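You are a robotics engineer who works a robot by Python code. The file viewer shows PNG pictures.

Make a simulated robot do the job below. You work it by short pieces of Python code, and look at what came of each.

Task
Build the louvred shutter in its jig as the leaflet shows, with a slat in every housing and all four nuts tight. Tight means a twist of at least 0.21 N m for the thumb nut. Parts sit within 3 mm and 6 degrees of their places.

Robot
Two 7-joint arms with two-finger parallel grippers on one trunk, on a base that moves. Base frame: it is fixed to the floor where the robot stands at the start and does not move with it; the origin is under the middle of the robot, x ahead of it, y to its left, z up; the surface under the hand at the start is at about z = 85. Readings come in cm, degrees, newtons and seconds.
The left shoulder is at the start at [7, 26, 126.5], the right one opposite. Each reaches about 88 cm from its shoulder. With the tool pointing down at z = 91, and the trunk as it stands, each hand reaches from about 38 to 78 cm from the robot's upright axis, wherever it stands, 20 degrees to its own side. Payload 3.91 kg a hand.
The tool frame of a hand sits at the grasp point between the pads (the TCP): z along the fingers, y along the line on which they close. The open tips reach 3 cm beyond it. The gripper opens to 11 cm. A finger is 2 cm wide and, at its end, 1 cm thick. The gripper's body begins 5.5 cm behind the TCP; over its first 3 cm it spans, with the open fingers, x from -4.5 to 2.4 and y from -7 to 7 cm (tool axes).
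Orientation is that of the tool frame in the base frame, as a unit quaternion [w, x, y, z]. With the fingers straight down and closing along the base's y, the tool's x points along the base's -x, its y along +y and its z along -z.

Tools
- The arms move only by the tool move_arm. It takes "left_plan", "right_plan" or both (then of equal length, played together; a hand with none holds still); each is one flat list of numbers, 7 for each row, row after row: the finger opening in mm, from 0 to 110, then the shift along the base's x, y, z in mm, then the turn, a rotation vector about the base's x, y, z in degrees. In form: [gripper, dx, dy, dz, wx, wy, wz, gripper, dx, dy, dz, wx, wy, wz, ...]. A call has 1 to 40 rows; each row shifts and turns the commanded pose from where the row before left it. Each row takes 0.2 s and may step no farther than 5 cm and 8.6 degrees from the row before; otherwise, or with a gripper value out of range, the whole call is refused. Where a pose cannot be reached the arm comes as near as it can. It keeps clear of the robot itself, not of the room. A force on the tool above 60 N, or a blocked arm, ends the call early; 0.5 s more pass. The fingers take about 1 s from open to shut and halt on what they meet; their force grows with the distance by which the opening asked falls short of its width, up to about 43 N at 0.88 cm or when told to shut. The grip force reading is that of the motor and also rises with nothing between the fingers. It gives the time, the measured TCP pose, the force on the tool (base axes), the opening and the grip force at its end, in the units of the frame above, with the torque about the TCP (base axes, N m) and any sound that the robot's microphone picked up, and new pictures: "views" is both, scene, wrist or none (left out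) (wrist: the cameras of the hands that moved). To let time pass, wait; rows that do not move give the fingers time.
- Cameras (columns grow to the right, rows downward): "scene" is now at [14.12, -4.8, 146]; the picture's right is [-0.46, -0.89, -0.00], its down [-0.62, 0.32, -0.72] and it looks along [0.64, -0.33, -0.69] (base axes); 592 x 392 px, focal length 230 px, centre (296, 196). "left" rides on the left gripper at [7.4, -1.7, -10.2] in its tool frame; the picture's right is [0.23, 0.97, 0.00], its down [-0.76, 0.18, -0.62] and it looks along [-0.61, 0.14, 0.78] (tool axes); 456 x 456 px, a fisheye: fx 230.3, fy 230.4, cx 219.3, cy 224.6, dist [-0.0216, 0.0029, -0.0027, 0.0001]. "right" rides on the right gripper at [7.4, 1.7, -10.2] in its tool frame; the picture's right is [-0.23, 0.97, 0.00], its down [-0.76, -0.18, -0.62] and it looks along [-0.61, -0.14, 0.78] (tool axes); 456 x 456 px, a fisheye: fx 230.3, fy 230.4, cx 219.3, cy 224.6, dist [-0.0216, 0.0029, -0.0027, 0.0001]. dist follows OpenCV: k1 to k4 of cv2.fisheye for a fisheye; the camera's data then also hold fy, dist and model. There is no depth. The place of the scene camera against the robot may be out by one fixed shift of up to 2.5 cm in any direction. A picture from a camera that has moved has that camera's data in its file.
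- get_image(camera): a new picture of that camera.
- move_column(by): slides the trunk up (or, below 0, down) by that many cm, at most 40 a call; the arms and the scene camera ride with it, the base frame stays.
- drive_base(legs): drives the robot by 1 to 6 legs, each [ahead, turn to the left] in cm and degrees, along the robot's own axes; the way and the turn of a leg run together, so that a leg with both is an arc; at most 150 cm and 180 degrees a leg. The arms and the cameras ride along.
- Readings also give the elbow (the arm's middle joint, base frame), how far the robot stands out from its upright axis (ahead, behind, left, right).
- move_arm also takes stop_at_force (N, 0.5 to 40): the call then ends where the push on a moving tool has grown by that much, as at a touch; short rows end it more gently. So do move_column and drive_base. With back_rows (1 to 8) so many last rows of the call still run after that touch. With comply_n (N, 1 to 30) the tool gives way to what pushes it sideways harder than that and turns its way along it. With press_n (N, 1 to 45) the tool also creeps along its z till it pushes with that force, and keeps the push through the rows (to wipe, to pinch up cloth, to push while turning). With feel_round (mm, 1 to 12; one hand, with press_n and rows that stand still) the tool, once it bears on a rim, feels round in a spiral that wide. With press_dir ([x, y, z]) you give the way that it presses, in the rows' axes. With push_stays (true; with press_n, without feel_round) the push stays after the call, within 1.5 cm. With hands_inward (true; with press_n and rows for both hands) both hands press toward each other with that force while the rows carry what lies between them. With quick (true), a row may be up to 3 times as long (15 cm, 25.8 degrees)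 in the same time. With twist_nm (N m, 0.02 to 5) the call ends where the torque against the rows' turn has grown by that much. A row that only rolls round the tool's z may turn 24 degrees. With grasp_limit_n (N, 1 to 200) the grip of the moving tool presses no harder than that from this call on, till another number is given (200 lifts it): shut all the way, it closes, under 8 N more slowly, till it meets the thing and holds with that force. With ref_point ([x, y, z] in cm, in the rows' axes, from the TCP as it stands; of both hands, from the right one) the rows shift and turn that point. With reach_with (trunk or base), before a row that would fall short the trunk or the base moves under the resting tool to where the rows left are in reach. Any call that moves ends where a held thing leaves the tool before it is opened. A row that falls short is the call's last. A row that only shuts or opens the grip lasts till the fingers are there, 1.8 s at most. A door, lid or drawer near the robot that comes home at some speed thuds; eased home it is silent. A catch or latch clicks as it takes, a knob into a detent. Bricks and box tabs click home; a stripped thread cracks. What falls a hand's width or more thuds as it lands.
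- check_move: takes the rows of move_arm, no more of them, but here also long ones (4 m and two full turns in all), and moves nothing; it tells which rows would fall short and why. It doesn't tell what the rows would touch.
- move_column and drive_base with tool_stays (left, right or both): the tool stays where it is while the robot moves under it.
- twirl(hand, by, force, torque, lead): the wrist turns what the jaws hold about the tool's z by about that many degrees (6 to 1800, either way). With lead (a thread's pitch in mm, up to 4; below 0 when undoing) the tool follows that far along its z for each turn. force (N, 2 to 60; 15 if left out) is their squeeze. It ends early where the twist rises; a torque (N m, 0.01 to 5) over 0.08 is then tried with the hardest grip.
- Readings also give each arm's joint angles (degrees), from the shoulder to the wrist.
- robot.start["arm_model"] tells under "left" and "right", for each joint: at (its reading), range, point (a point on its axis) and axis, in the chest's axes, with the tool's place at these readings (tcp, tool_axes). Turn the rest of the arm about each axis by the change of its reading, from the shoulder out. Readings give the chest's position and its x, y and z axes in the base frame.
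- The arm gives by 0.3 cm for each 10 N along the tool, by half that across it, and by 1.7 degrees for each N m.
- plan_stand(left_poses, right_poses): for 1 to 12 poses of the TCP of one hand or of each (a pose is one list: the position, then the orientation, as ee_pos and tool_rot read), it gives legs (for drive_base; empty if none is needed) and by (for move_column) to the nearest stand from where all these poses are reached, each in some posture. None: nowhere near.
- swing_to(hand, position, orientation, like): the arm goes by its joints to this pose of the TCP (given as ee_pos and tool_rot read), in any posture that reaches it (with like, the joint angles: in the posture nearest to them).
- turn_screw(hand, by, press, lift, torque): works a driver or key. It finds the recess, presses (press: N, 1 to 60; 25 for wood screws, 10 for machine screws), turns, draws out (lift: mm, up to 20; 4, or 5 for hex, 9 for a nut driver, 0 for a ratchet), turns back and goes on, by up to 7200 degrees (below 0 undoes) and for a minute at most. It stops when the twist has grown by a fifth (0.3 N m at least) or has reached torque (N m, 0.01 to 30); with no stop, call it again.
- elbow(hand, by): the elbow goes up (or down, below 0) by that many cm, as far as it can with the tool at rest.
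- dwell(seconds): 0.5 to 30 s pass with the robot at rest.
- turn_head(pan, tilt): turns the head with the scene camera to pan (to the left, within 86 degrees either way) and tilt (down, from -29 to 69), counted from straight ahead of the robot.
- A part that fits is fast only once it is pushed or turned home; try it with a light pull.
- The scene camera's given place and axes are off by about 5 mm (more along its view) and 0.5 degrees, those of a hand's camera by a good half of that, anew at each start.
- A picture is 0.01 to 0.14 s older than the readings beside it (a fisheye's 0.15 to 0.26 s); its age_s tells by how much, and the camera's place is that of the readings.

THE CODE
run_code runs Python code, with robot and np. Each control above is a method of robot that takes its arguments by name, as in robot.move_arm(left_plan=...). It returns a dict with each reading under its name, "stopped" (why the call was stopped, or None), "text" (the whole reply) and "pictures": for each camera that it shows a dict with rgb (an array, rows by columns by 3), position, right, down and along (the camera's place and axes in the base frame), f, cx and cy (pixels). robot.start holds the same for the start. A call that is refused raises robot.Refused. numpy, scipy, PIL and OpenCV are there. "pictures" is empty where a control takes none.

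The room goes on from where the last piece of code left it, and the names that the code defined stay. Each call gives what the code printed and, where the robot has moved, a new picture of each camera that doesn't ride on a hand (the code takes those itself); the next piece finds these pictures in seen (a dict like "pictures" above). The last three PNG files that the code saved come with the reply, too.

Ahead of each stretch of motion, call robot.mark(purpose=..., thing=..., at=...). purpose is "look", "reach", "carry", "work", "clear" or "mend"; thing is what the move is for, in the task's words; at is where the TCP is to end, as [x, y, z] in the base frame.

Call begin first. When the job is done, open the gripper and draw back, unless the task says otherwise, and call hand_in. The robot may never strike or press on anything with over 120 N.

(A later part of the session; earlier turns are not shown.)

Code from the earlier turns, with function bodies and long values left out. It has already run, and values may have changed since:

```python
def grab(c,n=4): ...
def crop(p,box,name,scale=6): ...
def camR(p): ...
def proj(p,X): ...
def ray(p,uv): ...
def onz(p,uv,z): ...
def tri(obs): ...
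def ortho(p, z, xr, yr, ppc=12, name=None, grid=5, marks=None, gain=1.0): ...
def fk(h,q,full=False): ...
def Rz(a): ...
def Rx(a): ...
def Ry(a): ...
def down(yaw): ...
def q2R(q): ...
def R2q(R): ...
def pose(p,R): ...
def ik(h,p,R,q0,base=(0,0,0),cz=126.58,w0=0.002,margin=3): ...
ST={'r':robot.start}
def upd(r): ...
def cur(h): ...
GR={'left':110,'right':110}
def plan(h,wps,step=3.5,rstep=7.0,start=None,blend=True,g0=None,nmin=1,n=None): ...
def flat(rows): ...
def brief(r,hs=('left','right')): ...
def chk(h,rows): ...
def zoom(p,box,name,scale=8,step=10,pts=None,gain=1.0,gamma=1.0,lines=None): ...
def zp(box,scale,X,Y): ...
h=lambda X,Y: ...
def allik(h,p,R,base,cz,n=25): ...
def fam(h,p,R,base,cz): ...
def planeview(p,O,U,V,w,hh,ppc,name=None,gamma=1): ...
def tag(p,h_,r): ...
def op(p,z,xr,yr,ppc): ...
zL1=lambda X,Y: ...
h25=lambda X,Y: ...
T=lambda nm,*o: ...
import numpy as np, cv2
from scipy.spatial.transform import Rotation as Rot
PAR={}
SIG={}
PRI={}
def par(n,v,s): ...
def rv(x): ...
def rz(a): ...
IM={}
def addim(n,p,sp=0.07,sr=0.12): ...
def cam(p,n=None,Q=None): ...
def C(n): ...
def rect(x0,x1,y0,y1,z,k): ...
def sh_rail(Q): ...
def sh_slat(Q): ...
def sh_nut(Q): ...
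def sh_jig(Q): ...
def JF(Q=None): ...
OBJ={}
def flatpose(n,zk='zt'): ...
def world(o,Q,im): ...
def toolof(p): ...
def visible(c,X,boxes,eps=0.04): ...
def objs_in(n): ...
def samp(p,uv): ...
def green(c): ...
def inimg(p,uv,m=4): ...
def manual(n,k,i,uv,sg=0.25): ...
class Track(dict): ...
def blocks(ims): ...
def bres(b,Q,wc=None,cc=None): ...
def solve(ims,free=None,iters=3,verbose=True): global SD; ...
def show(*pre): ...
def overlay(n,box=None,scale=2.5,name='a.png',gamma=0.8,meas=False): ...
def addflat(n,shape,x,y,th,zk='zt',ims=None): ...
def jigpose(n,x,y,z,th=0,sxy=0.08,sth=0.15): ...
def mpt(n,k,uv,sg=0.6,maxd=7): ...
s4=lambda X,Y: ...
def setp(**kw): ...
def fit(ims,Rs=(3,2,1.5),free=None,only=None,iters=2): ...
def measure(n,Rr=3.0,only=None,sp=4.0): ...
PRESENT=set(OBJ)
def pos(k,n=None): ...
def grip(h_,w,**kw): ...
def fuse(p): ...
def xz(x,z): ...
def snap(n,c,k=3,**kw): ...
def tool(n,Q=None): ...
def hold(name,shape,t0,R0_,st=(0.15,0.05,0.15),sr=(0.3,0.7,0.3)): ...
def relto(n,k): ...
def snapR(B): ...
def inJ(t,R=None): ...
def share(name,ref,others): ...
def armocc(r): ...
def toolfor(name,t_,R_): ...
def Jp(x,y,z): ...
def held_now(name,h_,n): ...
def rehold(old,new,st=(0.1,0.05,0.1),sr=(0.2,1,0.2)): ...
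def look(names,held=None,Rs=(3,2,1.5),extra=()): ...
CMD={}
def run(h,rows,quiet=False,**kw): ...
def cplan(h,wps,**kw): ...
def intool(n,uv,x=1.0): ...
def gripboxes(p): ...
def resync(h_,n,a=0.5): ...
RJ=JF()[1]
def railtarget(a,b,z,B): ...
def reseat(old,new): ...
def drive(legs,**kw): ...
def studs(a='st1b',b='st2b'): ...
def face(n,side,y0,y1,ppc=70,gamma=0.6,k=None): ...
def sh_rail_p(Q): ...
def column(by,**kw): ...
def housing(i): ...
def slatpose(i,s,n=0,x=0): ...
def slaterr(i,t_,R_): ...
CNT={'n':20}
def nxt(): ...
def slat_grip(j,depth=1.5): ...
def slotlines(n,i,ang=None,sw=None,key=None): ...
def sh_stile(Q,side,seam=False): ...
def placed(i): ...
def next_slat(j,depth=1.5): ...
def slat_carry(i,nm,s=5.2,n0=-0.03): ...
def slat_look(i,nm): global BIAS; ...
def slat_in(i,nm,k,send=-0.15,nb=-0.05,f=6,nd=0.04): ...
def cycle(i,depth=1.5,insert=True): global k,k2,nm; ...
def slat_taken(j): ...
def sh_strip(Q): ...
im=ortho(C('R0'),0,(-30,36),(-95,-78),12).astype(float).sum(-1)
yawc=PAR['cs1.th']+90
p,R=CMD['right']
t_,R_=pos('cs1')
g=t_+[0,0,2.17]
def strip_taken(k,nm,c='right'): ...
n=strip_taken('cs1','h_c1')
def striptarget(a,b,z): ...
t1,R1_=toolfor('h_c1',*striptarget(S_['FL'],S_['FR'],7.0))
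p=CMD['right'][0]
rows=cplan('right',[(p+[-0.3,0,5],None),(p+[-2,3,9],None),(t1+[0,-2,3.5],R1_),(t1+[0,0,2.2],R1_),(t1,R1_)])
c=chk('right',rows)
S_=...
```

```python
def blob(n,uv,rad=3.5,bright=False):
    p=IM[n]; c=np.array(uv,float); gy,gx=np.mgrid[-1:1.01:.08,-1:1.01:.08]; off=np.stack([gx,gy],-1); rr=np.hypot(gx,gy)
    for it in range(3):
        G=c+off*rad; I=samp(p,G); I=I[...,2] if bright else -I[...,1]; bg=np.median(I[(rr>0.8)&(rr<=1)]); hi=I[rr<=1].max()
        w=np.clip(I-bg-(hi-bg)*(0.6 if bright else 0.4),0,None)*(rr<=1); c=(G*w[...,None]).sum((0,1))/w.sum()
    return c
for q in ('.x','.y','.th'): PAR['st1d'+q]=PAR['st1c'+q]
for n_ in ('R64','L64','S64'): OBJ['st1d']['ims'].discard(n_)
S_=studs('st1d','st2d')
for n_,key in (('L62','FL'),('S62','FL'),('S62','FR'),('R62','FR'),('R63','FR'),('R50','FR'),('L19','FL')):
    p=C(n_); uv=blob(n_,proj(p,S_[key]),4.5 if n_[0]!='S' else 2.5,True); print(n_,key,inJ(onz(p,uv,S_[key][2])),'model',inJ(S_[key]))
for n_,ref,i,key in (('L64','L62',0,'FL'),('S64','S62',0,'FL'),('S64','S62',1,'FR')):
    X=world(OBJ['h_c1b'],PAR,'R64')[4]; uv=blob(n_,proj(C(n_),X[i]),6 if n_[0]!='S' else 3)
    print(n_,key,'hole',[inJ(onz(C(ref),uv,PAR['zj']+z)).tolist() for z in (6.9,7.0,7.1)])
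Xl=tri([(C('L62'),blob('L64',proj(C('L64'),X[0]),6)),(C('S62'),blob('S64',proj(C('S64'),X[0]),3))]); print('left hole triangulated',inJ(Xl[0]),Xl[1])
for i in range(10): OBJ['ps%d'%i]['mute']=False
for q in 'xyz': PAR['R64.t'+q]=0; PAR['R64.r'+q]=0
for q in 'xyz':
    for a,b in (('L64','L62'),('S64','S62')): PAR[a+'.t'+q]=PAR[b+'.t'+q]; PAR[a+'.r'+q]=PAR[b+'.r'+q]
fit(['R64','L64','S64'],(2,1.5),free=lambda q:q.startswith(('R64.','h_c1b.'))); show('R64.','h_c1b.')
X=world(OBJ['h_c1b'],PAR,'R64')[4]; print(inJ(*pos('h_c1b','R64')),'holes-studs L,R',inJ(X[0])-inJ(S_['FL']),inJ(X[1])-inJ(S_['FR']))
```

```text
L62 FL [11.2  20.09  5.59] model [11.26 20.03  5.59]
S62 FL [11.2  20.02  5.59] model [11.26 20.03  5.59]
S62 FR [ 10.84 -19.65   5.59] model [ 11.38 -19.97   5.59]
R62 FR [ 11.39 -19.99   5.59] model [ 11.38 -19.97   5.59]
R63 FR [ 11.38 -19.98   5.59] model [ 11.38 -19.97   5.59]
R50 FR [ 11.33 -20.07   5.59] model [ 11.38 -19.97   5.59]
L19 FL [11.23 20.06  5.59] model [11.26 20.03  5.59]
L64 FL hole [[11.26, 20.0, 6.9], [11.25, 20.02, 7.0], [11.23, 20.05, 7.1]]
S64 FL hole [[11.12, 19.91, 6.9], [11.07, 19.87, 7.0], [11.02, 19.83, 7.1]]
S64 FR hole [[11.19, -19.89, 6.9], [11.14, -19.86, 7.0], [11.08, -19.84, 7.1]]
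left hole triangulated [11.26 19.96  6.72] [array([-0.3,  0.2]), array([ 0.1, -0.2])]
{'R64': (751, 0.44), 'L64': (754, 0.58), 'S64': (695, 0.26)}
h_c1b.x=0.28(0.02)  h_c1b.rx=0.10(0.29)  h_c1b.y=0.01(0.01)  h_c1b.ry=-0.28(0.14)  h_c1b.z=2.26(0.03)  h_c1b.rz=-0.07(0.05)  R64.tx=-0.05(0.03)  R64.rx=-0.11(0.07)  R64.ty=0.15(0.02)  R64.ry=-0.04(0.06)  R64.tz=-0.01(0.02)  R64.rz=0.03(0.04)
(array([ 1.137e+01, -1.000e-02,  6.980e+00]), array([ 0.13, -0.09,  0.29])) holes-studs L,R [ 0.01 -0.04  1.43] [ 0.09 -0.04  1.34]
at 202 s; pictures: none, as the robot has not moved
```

```python
d=RJ@np.array([-0.3,0.4,0])
rows=[[0,d[0],d[1],-2.5,0,0,0]]+[[0,0,0,-2.5,0,0,0]]*5+[[0,0,0,-4,0,0,0]]*3+[[0,0,0,-2,0,0,0]]
r=run('right',rows,stop_at_force=3.5)
print(inJ(*held_now('h_c1b','right','R64')))
snap('L65','left'); snap('S65','scene'); zoom(IM['L65'],(240,0,400,130),'a.png',6); zoom(IM['S65'],(120,220,330,350),'b.png',6.5)
```

```text
right p [64.03, -13.47, 92.42] x [-0.048 -0.999  0.001] z [ 0.001 -0.001 -1.   ] F [0.1, -0.3, 1.6] T [0.13, 0.0, 0.11] w 4.39 gf 43.0 q [79.0, -5.5, -112.6, 75.5, -66.6, -5.5, 82.2] el [58.57, -34.08, 128.29]
t 203.8 ["right joints allow a turn about the tool's z of: [100.0, -270.0]"]
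   meas-cmd [-0.13 -0.07  0.15] [ 0.   -0.03  0.05]
(array([11.11, -0.11,  4.3 ]), array([ 0.21, -0.17,  0.29]))
at 204 s; pictures: scene, a.png, b.png
```

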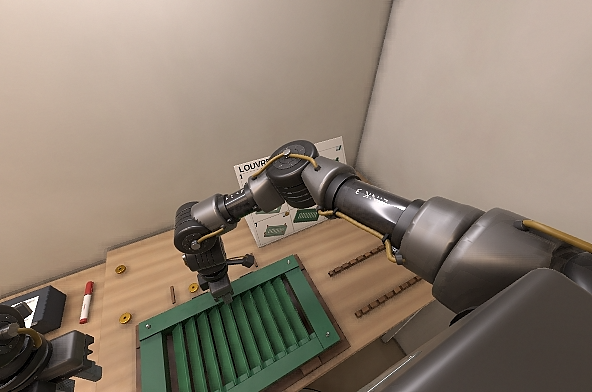

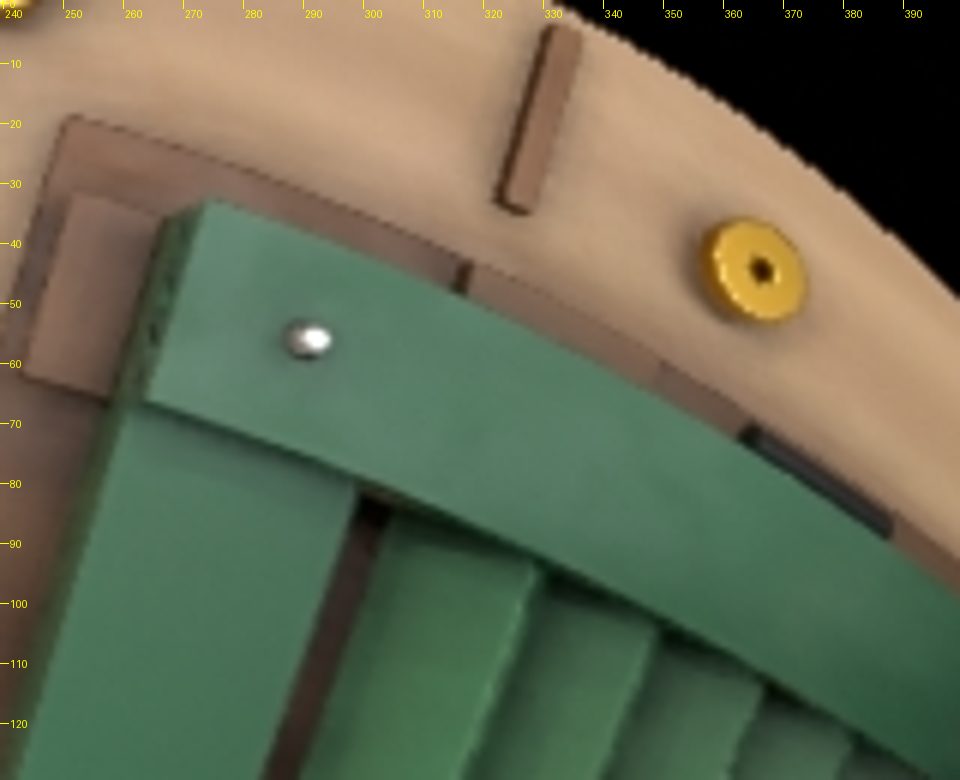

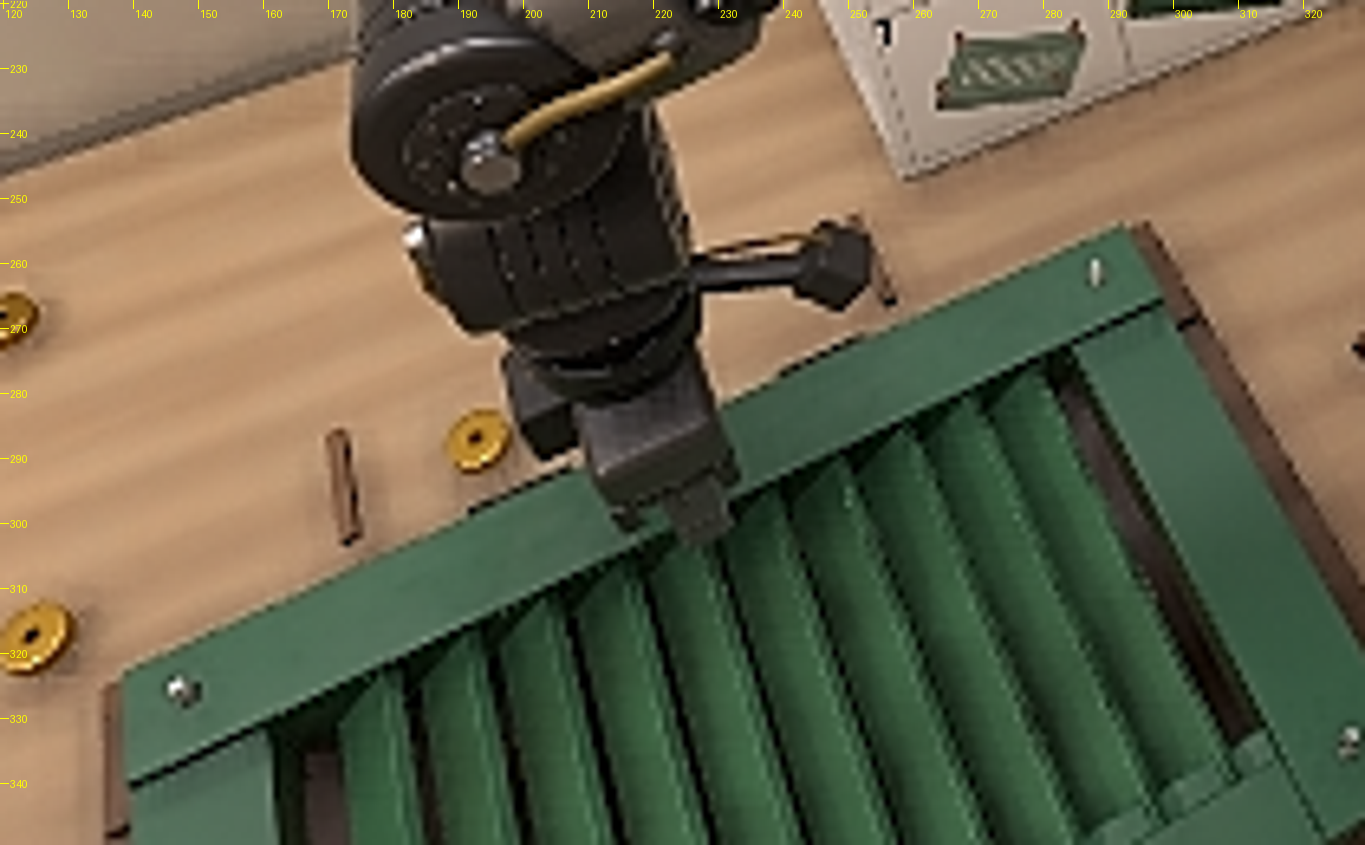

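```python
robot.mark(purpose='clear',thing='first cover strip',at=list(cur('right')[0]+[0,0,5]))
grip('right',58,quiet=True); PRESENT.discard('h_c1b'); PRESENT.discard('st1d')
def jigstrip(n_,side):
    OBJ[n_]=dict(shape=lambda Q:(lambda E,B,P:(E[:4],B+[((-2.25,-22.5,-4.2),(2.25,22.5,-0.8))],P))(*sh_strip(Q)),pose=jigpose(n_,lambda Q:side*Q['sx']/2,lambda Q:0,lambda Q:4.2,0,0.12,0.3),ims=set(),noholes=True); PRESENT.add(n_)
jigstrip('cs1p',1)
t_,R_=pos('cs2'); g=t_+[0,0,2.3]; yaw2=PAR['cs2.th']+90; p=CMD['right'][0]
rows=cplan('right',[(p+[0,0,4],None),((61,-25,100),down(105)),((59.5,-66,100),down(165)),(g+[0,2.6,8.5],down(yaw2)),(g+[0,2,5.5],down(yaw2))],step=4.2)
c=chk('right',np.vstack([rows,[[58,0,-20,-55,0,0,0]]]))
if 'every row' in c['text']:
    robot.mark(purpose='reach',thing='second cover strip',at=list(g)); r=run('right',rows)
    b=r['robot x, y, heading']; print(b,r['stands out'])
    look({'R66':'right','L66':'left','S66':'scene'},extra=('cs2.','cs1p')); overlay('R66',name='a.png'); zoom(IM['S66'],(330,140,480,280),'b.png',8)
```

```text
check: every row is in reach
right p [59.63, -80.19, 93.69] x [ 0.999 -0.044  0.002] z [ 0.002 -0.    -1.   ] F [0.4, -0.6, 0.3] T [-0.01, 0.01, 0.01] w 5.78 gf 0.1 q [81.7, 61.0, -121.6, 57.7, -53.7, 16.0, -87.0] el [40.76, -71.72, 132.46]
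t 208.7 ["right joints allow a turn about the tool's z of: [280.0, -90.0]"]
   meas-cmd [-0.01  0.05  0.07] [-0.   -0.11 -0.21]
[16.54, -12.38, -2.6] [56.5, 28.4, 55.7, 71.3]
{'R66': (139, 0.14), 'L66': (887, 0.29), 'S66': (799, 0.27)}
cs2.x=59.63(0.09)  cs2.y=-82.13(0.05)  cs2.th=87.48(0.11)  cs2.rx=-0.03(0.23)  cs1p.x=0.05(0.02)  cs1p.y=0.01(0.02)  cs1p.th=0.23(0.08)  R66.tx=-0.02(0.07)  R66.rx=0.07(0.06)  R66.ty=0.09(0.06)  R66.ry=-0.00(0.11)  R66.tz=0.06(0.05)  R66.rz=0.07(0.08)
at 209 s; pictures: scene, a.png, b.png
```

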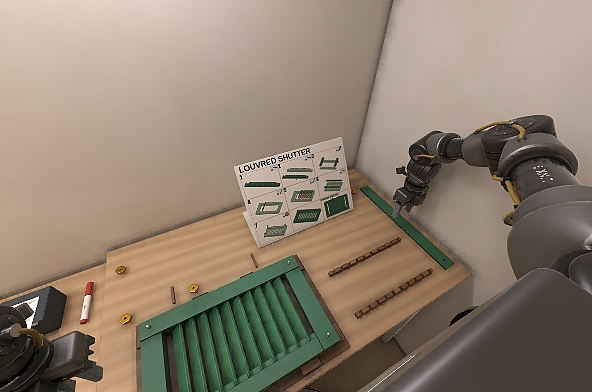

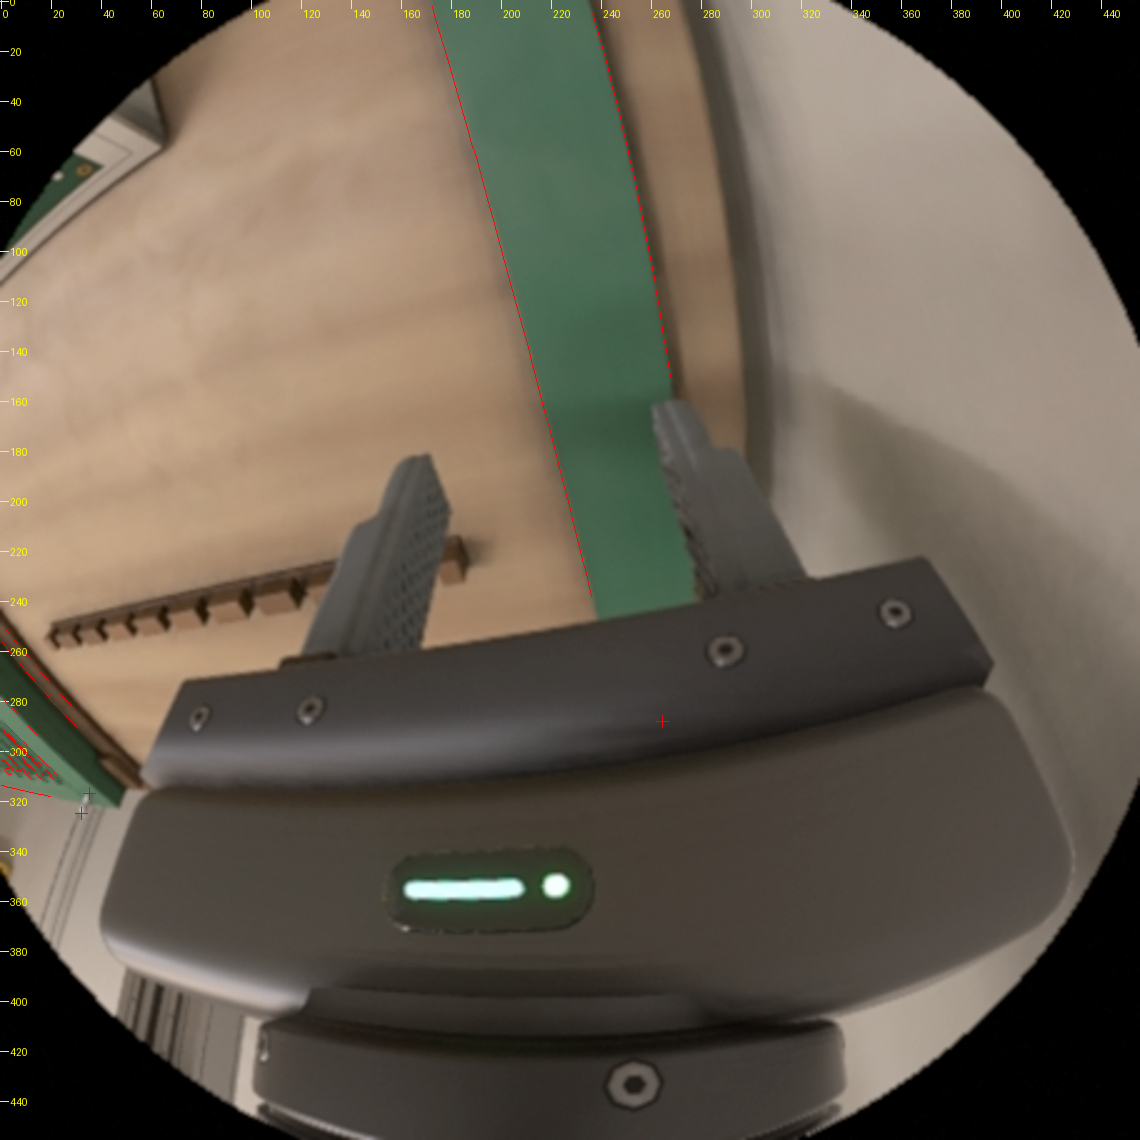

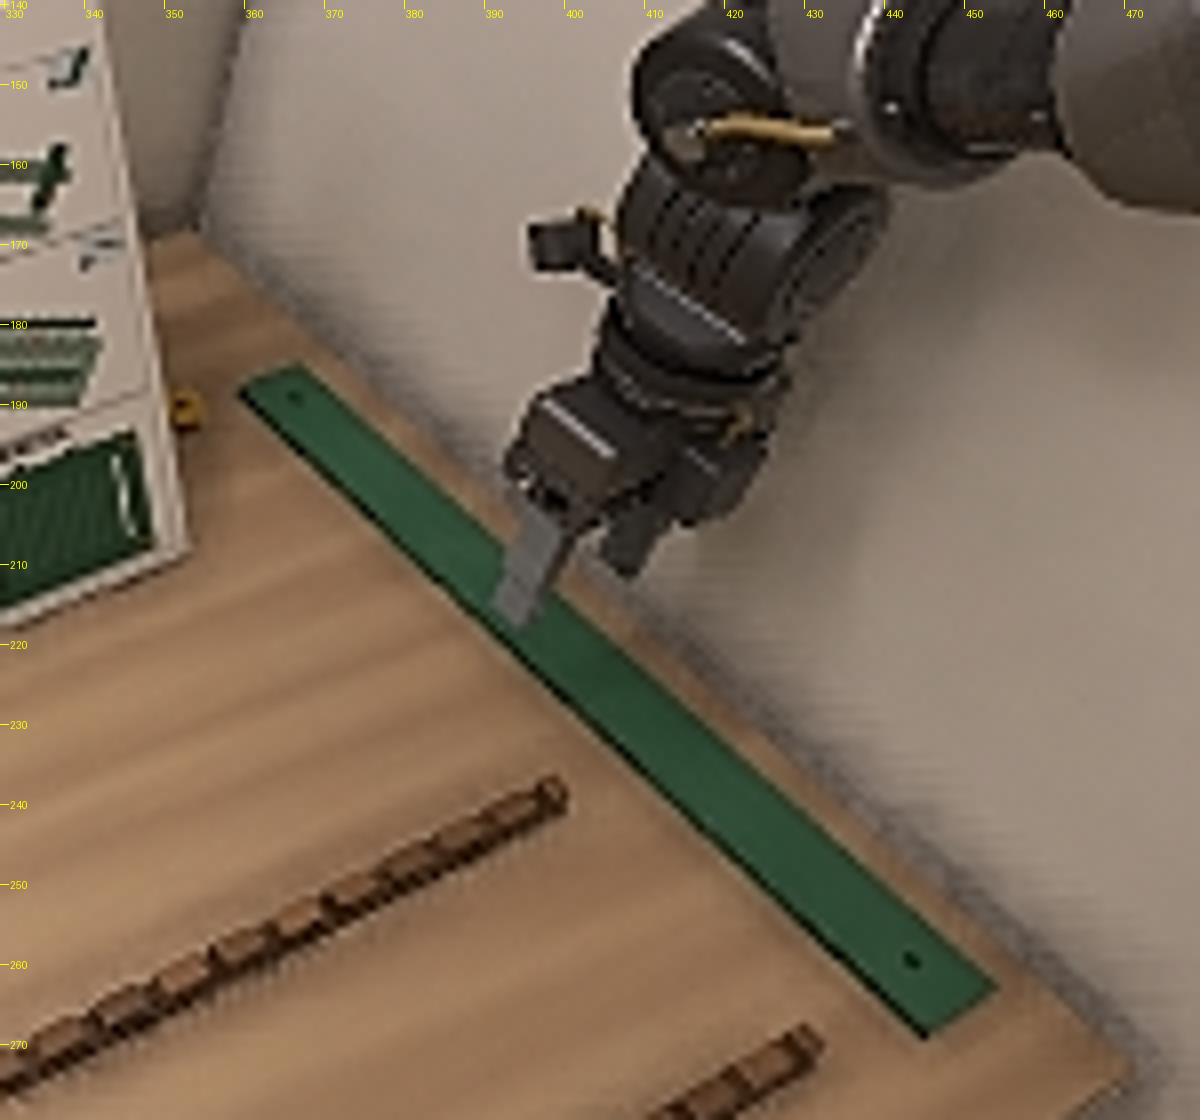

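```python
import inspect
CNT['n']=70
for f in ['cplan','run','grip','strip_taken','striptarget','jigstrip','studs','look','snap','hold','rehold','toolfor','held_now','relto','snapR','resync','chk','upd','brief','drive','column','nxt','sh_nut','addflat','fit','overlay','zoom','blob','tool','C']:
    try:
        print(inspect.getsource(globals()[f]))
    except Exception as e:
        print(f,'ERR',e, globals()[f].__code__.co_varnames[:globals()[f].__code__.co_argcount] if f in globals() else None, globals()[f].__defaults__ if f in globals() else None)
print(CMD, GR)
```

```text
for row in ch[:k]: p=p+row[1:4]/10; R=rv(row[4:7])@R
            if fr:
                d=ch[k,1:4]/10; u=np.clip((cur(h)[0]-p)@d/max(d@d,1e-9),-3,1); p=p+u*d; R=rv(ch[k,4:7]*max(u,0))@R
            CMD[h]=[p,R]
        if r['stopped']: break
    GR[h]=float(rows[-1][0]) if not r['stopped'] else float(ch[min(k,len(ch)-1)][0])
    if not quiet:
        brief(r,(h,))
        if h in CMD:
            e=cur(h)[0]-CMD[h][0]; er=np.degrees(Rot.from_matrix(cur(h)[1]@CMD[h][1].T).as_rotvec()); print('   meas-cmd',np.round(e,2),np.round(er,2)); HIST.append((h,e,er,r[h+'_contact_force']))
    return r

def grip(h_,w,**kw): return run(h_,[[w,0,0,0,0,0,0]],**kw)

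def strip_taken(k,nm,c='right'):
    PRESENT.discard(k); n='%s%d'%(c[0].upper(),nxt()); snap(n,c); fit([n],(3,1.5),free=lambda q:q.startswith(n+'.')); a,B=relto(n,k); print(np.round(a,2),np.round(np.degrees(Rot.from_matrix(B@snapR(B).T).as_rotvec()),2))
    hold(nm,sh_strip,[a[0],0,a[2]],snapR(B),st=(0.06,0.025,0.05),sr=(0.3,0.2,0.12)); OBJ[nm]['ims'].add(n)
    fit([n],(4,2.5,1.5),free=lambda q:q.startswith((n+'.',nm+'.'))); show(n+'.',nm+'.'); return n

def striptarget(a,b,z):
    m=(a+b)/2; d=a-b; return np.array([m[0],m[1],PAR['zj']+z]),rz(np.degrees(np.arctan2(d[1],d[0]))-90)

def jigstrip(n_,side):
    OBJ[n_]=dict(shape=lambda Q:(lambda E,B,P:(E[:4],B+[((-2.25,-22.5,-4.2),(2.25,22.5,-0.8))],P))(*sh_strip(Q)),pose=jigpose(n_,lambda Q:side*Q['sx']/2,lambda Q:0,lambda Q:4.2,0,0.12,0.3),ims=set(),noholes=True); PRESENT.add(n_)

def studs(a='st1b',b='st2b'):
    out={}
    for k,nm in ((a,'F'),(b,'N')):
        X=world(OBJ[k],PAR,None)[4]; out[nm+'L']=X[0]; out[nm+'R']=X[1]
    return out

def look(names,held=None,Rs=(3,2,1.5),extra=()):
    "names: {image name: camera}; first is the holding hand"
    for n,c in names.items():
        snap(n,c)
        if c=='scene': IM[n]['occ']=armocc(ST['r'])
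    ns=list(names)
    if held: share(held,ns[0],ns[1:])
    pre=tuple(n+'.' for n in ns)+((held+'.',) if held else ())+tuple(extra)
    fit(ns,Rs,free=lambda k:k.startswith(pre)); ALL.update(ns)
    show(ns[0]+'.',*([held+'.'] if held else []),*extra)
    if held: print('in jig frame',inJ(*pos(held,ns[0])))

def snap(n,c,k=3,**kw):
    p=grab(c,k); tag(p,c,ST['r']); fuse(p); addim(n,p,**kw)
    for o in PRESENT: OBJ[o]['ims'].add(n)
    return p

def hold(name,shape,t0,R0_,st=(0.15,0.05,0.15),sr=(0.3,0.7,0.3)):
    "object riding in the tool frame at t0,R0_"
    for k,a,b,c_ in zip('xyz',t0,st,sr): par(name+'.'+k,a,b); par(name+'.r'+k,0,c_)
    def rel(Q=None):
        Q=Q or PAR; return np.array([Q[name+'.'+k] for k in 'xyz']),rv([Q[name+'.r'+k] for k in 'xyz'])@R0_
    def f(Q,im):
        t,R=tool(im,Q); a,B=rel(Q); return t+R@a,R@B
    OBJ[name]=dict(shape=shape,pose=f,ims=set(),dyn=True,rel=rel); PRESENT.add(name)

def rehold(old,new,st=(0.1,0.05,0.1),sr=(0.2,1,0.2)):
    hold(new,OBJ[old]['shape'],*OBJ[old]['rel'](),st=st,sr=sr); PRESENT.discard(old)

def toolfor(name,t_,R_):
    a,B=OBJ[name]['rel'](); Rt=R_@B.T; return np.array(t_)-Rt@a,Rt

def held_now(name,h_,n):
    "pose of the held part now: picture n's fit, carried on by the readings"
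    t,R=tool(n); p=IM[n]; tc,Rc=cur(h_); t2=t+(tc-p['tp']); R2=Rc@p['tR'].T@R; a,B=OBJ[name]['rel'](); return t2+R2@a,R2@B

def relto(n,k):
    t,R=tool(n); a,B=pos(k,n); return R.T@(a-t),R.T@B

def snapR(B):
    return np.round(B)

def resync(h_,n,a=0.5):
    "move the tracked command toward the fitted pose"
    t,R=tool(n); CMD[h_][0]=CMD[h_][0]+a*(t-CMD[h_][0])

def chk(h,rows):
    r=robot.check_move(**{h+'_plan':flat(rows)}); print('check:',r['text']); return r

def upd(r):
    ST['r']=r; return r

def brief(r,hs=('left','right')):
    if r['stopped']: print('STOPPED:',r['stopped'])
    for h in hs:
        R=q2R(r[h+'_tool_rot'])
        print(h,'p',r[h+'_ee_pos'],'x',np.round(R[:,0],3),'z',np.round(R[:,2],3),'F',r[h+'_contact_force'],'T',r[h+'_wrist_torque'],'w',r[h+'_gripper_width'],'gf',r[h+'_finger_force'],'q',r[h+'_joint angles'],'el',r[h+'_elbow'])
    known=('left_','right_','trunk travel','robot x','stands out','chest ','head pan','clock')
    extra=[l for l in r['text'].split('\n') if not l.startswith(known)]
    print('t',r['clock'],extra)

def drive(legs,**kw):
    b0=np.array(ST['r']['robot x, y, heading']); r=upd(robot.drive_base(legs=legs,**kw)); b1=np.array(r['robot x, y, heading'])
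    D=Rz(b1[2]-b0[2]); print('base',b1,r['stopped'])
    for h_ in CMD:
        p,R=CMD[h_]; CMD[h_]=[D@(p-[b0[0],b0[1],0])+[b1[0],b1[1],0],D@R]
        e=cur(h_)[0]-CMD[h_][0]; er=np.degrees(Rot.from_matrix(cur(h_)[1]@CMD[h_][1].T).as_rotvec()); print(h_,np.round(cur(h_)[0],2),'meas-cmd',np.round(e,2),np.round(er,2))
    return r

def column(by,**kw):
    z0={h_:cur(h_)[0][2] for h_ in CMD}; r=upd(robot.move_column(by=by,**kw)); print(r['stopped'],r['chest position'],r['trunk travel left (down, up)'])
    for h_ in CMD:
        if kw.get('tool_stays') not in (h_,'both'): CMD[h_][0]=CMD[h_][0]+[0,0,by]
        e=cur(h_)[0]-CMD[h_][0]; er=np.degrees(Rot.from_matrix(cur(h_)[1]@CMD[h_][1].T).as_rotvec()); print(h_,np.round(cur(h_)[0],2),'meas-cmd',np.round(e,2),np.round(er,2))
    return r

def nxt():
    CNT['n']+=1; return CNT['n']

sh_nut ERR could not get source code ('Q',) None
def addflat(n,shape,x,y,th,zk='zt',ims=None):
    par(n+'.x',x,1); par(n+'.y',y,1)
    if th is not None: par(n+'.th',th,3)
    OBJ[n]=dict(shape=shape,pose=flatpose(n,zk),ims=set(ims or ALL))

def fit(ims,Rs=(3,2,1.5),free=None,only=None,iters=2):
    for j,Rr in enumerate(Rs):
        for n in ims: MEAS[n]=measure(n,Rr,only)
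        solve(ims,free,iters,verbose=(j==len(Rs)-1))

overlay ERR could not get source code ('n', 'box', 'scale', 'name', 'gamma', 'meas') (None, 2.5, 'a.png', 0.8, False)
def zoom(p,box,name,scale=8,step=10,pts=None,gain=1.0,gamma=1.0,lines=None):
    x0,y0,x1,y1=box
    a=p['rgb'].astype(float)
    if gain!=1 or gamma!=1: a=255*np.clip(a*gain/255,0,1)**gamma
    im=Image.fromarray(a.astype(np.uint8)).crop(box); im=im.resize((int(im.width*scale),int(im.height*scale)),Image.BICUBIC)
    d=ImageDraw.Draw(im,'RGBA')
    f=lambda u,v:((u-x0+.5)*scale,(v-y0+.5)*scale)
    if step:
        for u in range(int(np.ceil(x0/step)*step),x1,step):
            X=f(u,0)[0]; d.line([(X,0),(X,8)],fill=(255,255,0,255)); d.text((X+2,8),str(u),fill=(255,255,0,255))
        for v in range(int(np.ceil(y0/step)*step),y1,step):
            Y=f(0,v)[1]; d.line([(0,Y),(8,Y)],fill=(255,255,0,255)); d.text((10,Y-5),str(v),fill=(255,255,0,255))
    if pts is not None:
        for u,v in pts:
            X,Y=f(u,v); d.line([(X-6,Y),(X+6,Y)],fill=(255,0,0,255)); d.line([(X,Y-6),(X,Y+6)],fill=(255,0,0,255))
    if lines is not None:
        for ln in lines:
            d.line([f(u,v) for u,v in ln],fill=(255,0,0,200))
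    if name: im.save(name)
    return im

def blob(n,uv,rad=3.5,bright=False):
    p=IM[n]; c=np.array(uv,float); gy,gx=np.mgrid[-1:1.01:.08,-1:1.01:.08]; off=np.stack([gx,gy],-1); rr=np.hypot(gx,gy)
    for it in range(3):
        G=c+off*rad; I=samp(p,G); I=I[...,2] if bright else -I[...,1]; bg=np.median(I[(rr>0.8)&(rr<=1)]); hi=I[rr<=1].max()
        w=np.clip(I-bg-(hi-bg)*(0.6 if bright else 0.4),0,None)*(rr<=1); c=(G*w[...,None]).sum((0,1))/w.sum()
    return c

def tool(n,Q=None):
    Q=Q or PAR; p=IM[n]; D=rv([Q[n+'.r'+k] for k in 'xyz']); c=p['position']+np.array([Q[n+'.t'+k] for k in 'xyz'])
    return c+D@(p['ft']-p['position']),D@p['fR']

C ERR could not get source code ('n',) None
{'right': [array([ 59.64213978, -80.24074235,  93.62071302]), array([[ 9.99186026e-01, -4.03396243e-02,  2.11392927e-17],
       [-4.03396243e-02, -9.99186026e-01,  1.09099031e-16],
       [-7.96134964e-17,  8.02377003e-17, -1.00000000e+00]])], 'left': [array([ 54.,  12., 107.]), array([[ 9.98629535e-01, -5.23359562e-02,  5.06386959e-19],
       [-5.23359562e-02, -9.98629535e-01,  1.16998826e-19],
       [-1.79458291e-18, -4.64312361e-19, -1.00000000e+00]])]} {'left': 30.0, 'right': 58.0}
at 209 s; pictures: none, as the robot has not moved
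```

```python
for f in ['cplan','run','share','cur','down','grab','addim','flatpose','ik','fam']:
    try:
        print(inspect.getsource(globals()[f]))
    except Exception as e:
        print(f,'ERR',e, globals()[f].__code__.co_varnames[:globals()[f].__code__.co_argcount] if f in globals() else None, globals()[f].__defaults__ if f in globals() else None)
print(sorted(PRESENT))
print(pos('cs2','R66'))
overlay('R66',None,2,name='a.png')
print(ST['r']['text'])
```

```text
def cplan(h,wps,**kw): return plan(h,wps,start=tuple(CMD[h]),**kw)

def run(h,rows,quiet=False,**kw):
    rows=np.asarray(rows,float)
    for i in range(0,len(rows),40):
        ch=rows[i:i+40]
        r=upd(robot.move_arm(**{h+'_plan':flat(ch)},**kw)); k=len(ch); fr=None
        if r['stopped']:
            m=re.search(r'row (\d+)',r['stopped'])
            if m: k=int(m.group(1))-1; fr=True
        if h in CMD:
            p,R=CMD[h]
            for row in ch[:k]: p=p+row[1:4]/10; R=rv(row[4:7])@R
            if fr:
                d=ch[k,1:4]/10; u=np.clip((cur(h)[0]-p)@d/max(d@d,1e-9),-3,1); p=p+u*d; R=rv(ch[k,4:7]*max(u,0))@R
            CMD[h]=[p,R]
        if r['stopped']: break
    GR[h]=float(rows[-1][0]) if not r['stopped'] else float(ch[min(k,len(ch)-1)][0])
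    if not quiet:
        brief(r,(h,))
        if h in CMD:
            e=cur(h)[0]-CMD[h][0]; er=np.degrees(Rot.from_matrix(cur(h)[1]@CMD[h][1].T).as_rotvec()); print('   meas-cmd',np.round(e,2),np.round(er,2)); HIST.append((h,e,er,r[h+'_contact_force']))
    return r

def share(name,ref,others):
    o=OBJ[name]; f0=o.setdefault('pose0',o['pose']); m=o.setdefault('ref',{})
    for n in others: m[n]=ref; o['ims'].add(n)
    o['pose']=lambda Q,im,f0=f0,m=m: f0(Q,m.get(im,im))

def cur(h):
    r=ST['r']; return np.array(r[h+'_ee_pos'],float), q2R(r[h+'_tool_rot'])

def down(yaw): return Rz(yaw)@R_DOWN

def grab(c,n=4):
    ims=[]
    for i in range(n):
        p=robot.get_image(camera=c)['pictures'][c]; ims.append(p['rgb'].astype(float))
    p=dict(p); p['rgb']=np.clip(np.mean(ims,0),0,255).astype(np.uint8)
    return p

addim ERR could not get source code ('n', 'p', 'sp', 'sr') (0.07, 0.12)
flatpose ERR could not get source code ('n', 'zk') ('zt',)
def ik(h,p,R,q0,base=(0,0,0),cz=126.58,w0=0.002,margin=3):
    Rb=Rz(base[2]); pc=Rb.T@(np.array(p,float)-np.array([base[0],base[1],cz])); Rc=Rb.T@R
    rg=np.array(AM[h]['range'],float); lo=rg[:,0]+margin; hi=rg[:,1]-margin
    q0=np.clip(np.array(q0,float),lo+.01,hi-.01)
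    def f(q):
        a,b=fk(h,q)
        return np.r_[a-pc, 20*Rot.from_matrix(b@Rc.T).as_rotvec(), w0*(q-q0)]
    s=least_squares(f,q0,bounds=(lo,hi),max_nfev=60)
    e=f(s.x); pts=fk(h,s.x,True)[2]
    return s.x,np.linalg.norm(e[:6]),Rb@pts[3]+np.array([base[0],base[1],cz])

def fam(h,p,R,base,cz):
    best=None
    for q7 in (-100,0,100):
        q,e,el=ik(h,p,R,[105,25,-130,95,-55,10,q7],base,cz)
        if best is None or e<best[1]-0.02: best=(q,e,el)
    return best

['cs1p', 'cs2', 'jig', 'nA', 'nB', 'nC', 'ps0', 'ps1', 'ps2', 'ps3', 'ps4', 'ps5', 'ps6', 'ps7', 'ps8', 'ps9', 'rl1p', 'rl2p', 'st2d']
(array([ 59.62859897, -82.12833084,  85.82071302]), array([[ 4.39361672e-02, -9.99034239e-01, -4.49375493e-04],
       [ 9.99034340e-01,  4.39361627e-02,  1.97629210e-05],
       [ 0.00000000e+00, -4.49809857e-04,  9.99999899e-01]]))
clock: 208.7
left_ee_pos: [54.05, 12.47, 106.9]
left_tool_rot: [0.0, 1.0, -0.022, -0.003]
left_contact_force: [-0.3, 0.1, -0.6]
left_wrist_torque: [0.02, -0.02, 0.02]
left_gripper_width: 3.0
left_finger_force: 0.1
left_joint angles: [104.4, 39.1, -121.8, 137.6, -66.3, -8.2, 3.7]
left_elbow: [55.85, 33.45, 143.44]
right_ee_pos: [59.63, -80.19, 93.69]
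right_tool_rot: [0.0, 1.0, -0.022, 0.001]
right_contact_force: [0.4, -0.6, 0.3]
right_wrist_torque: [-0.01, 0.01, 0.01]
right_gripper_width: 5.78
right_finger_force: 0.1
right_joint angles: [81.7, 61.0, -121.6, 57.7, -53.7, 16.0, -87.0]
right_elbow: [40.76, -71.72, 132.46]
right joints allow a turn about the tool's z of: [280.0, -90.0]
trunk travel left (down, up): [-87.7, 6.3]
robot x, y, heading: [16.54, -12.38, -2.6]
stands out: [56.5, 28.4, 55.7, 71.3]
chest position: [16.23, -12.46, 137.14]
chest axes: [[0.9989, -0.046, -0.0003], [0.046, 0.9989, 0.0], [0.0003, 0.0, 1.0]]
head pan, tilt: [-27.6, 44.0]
at 209 s; pictures: a.png
```

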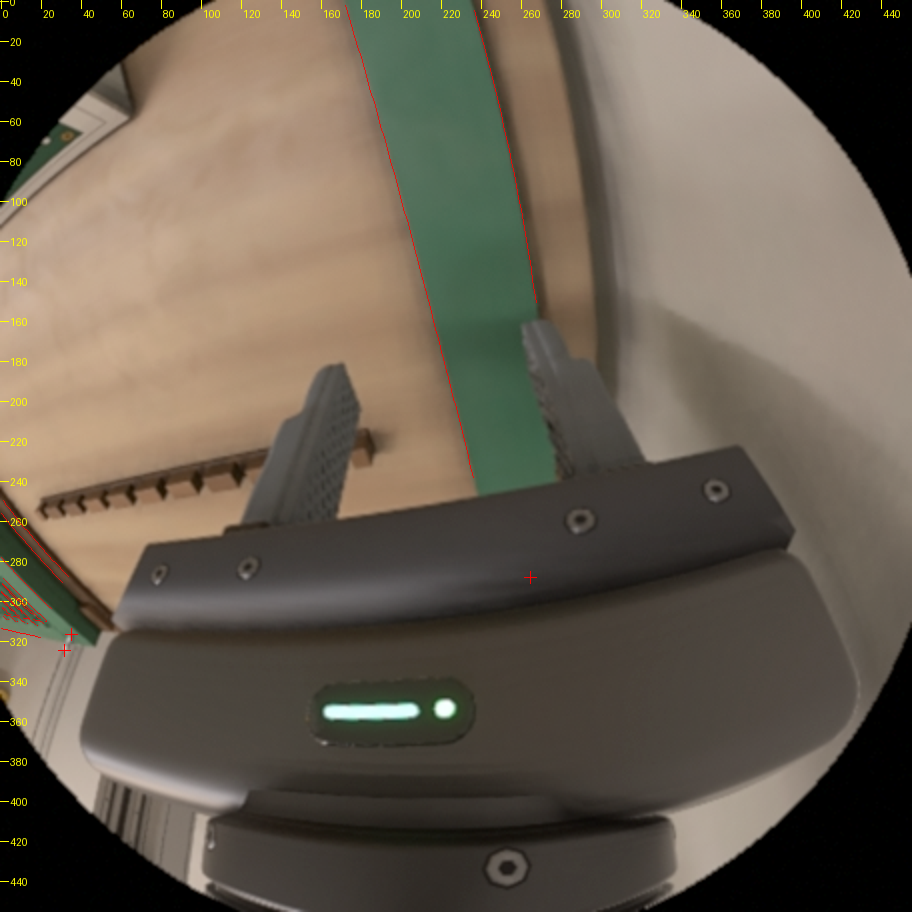

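```python
t,R=pos('cs2','R66'); 
th=np.degrees(np.arctan2(R[1,0],R[0,0])); print(th)
Rg=down(th+90)
pg=np.array([t[0],t[1]+0.05,88.05])
rows=cplan('right',[(pg+[0,0.1,2.2],Rg,58),(pg,Rg,58)],step=1.0)
print(np.round(rows,2))
chk('right',rows)
robot.mark(purpose='reach',thing='cover strip',at=pg.tolist())
r=run('right',rows,stop_at_force=6)
```

```text
87.48183243752972
[[ 5.80e+01 -2.00e-02 -2.29e+00 -4.44e+00 -0.00e+00 -0.00e+00 -3.00e-02]
 [ 5.80e+01 -4.00e-02 -4.58e+00 -8.88e+00 -0.00e+00 -0.00e+00 -5.00e-02]
 [ 5.80e+01 -4.00e-02 -4.58e+00 -8.88e+00 -0.00e+00 -0.00e+00 -5.00e-02]
 [ 5.80e+01 -3.00e-02 -4.16e+00 -8.99e+00 -0.00e+00 -0.00e+00 -5.00e-02]
 [ 5.80e+01 -1.00e-02 -2.09e+00 -9.54e+00 -0.00e+00 -0.00e+00 -2.00e-02]
 [ 5.80e+01  0.00e+00 -4.50e-01 -9.98e+00  0.00e+00  0.00e+00  0.00e+00]
 [ 5.80e+01  0.00e+00 -2.30e-01 -4.99e+00  0.00e+00  0.00e+00  0.00e+00]]
check: every row is in reach
right p [59.51, -82.13, 88.12] x [ 0.999 -0.046  0.004] z [ 0.004 -0.    -1.   ] F [0.0, -0.3, -0.2] T [0.03, 0.0, 0.01] w 5.78 gf 0.1 q [70.7, 54.0, -122.5, 41.7, -45.7, 24.7, -88.8] el [43.08, -68.86, 127.34]
t 211.6 ["right joints allow a turn about the tool's z of: [300.0, -100.0]"]
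   meas-cmd [-0.12 -0.05  0.07] [-0.01 -0.23 -0.12]
at 212 s; pictures: scene
```

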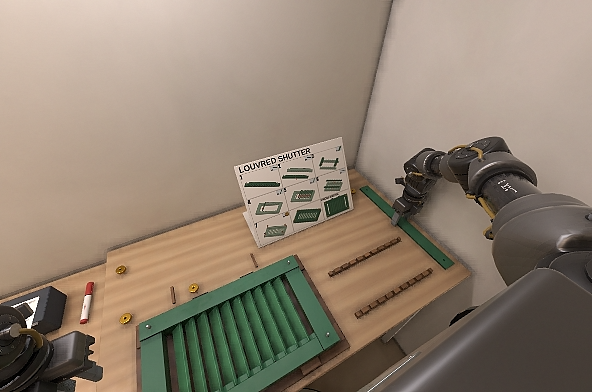

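```python
r=grip('right',0)
n=strip_taken('cs2','h_c2')
overlay(n,None,2,name='a.png')
print(OBJ['h_c2']['rel']())
```

```text
right p [59.47, -81.99, 88.08] x [ 0.999 -0.046  0.004] z [ 0.004 -0.    -1.   ] F [0.1, 0.3, -0.1] T [0.02, 0.04, -0.01] w 4.41 gf 42.9 q [70.7, 54.1, -122.3, 41.9, -45.7, 24.5, -88.7] el [43.08, -68.86, 127.34]
t 212.7 ["right joints allow a turn about the tool's z of: [300.0, -100.0]"]
   meas-cmd [-0.16  0.09  0.03] [-0.01 -0.23 -0.12]
{'R71': (28, 0.16)}
[0.07 0.14 2.28] [ 0.07 -0.23 -0.16]
{'R71': (170, 0.17)}
R71.tx=0.01(0.07)  R71.rx=-0.05(0.07)  R71.ty=0.01(0.07)  R71.ry=-0.03(0.11)  R71.tz=-0.00(0.06)  R71.rz=-0.03(0.10)  h_c2.x=0.07(0.06)  h_c2.rx=-0.10(0.29)  h_c2.y=0.00(0.01)  h_c2.ry=-0.04(0.17)  h_c2.z=2.32(0.03)  h_c2.rz=-0.07(0.07)
(array([6.70172749e-02, 1.35160903e-03, 2.32365789e+00]), array([[-1.18352822e-03, -9.99999108e-01,  6.18274745e-04],
       [-9.99997660e-01,  1.18240629e-03, -1.81184466e-03],
       [ 1.81111199e-03, -6.20417667e-04, -9.99998167e-01]]))
at 213 s; pictures: scene, a.png
```

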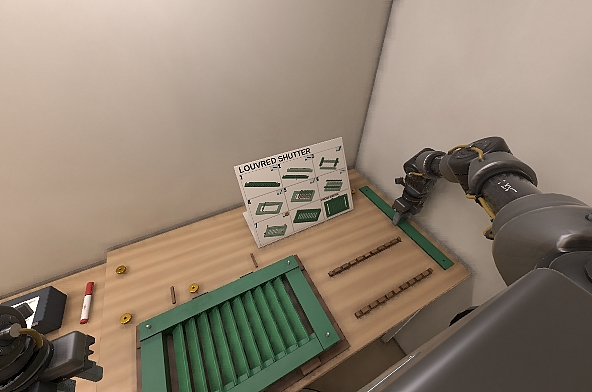

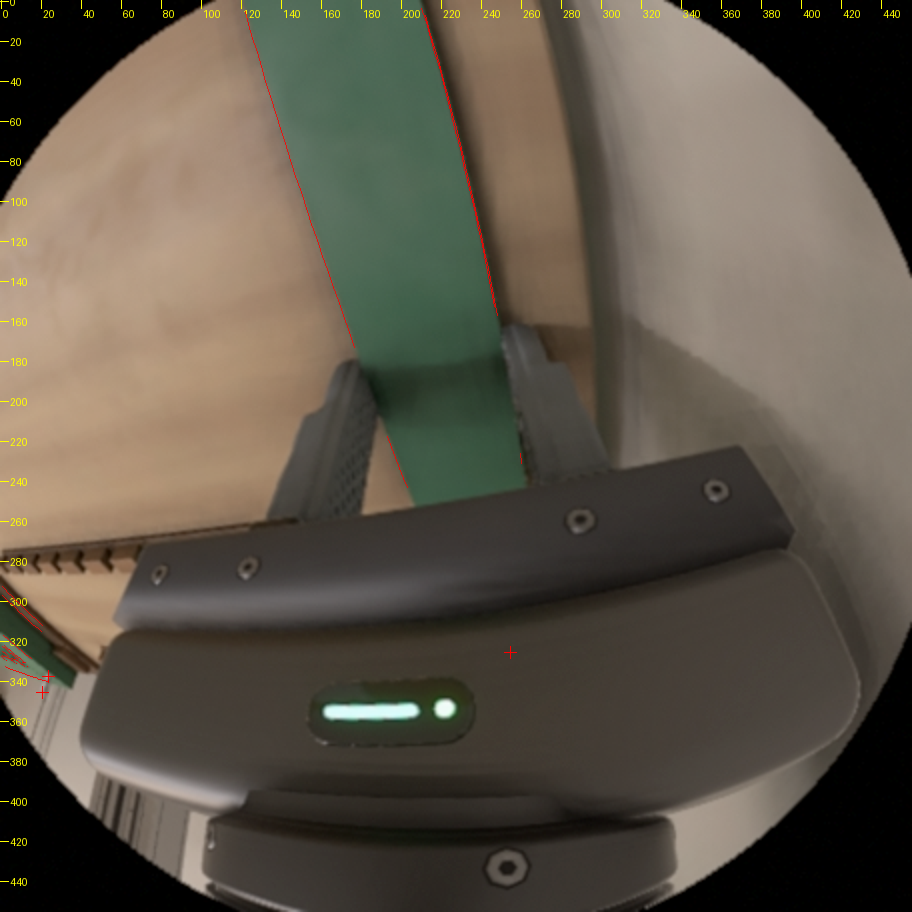

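```python
S=studs('st1d','st2d'); print(S)
tt,Rt=striptarget(S['NL'],S['NR'],7.0); print(tt,Rt)
a,B=OBJ['h_c2']['rel']()
opts={}
for flip in (0,180):
    p_,R_=toolfor('h_c2',tt,Rt@Rz(flip))
    yaw=np.degrees(np.arctan2(R_[1,0],R_[0,0]))+180
    print(flip,p_,yaw%360)
    opts[flip]=(p_,R_,yaw%360)
    p0,R0=CMD['right']
    ym=177.5+(yaw%360-177.5)*np.array([0,0.0,0.12,0.6,1.0])
    wps=[(p0+[0,0.3,3],R0,0),(np.array([55,-76,98.5]),down(ym[1]),0),(np.array([51,-62,100]),down(ym[2]),0),(np.array([48,-42,100]),down(ym[3]),0),(np.array([p_[0]+0.5,-20,99]),down(ym[4]),0),(p_+[0,0,1.5],R_,0),(p_,R_,0)]
    rows=cplan('right',wps)
    print(len(rows)); chk('right',rows)
    q=ST['r']['right_joint angles']
    for w in wps:
        q,e,el=ik('right',w[0],w[1],q,ST['r']['robot x, y, heading'],137.14); print(np.round(q),round(e,2),np.round(el))
```

```text
{'FL': array([65.21607649,  6.45413839, 91.45199044]), 'FR': array([ 63.16891522, -33.49492409,  91.45199044]), 'NL': array([42.6783638 ,  7.60180714, 91.45199044]), 'NR': array([ 40.63011482, -32.34719959,  91.45199044])}
[ 41.65423931 -12.37269622  92.86136572] [[ 0.9986882   0.05120433  0.        ]
 [-0.05120433  0.9986882   0.        ]
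 [ 0.          0.          1.        ]]
0 [ 41.65497078 -12.30418655  95.18498037] 86.99711334134989
25
check: every row is in reach
[  76.   58. -122.   49.  -50.   21.  -89.] 0.0 [ 42. -70. 130.]
[  90.   74. -118.   83.  -63.    3.  -80.] 0.0 [ 34. -75. 136.]
[  91.   74. -116.  116.  -67.  -10.  -40.] 0.0 [ 34. -75. 136.]
[  88.   43. -118.  138.  -70.  -23.   55.] 0.0 [ 51. -64. 135.]
[  83.   -5. -115.  134.  -77.  -22.  138.] 0.0 [ 60. -35. 131.]
[  79.  -15. -114.  120.  -77.  -20.  135.] 0.0 [ 58. -28. 129.]
[  77.  -14. -116.  118.  -76.  -21.  133.] 0.0 [ 58. -28. 128.]
180 [ 41.65350784 -12.44120589  95.18498037] 266.99711334134986
25
check: every row is in reach
[  76.   58. -122.   49.  -50.   21.  -89.] 0.0 [ 42. -70. 130.]
[  90.   74. -118.   83.  -63.    3.  -80.] 0.0 [ 34. -75. 136.]
[  92.   74. -117.  116.  -67.  -10.  -61.] 0.0 [ 34. -75. 136.]
[  87.   44. -117.  138.  -71.  -23.  -53.] 0.0 [ 50. -64. 134.]
[  82.   -4. -114.  134.  -79.  -22.  -42.] 0.0 [ 60. -35. 131.]
[  78.  -14. -113.  120.  -78.  -20.  -45.] 0.0 [ 58. -28. 129.]
[  76.  -14. -115.  118.  -77.  -22.  -47.] 0.0 [ 58. -29. 127.]
at 213 s; pictures: scene
```

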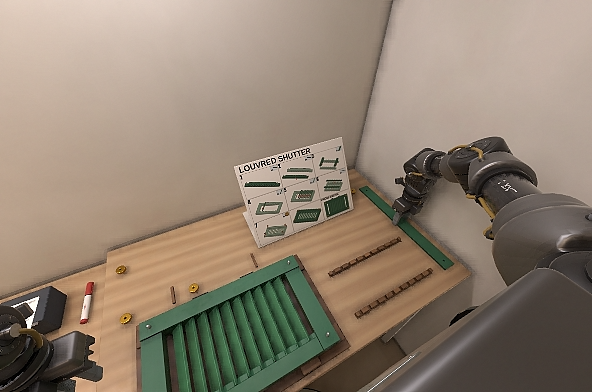

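```python
p_,R_,yaw=opts[180]
p0,R0=CMD['right']
ym=177.5+(yaw-177.5)*np.array([0,0.0,0.12,0.6,1.0])
wps=[(p0+[0,0.3,3],R0,0),(np.array([55,-76,98.5]),down(ym[1]),0),(np.array([51,-62,100]),down(ym[2]),0),(np.array([48,-42,100]),down(ym[3]),0),(np.array([p_[0]+0.5,-20,99]),down(ym[4]),0),(p_+[0,0,2.0],R_,0),(p_,R_,0)]
rows=cplan('right',wps,step=3.0)
print(len(rows))
robot.mark(purpose='carry',thing='cover strip',at=(p_-[0,0,2.8]).tolist())
r=run('right',rows)
rehold('h_c2','h_c2b',st=(0.1,0.03,0.05),sr=(0.2,0.5,0.1))
k=nxt()
nR,nL,nS='R%d'%k,'L%d'%k,'S%d'%k
snap(nR,'right'); snap(nL,'left'); snap(nS,'scene'); IM[nS]['occ']=armocc(ST['r'])
share('h_c2b',nR,[nL,nS])
overlay(nR,None,2,name='a.png'); overlay(nL,None,2,name='b.png'); overlay(nS,(100,200,400,392),3,name='c.png')
```

```text
28
right p [41.66, -12.41, 95.18] x [0.055 0.998 0.002] z [ 0.004  0.001 -1.   ] F [-0.3, 0.3, -0.7] T [0.02, -0.03, 0.03] w 4.41 gf 43.2 q [81.2, -16.0, -119.6, 118.4, -69.7, -20.3, -46.4] el [57.57, -27.59, 130.05]
t 218.7 ["right joints allow a turn about the tool's z of: [220.0, -120.0]"]
   meas-cmd [ 0.01  0.03 -0.  ] [ 0.03 -0.35 -0.16]
at 219 s; pictures: scene, a.png, b.png, c.png
```

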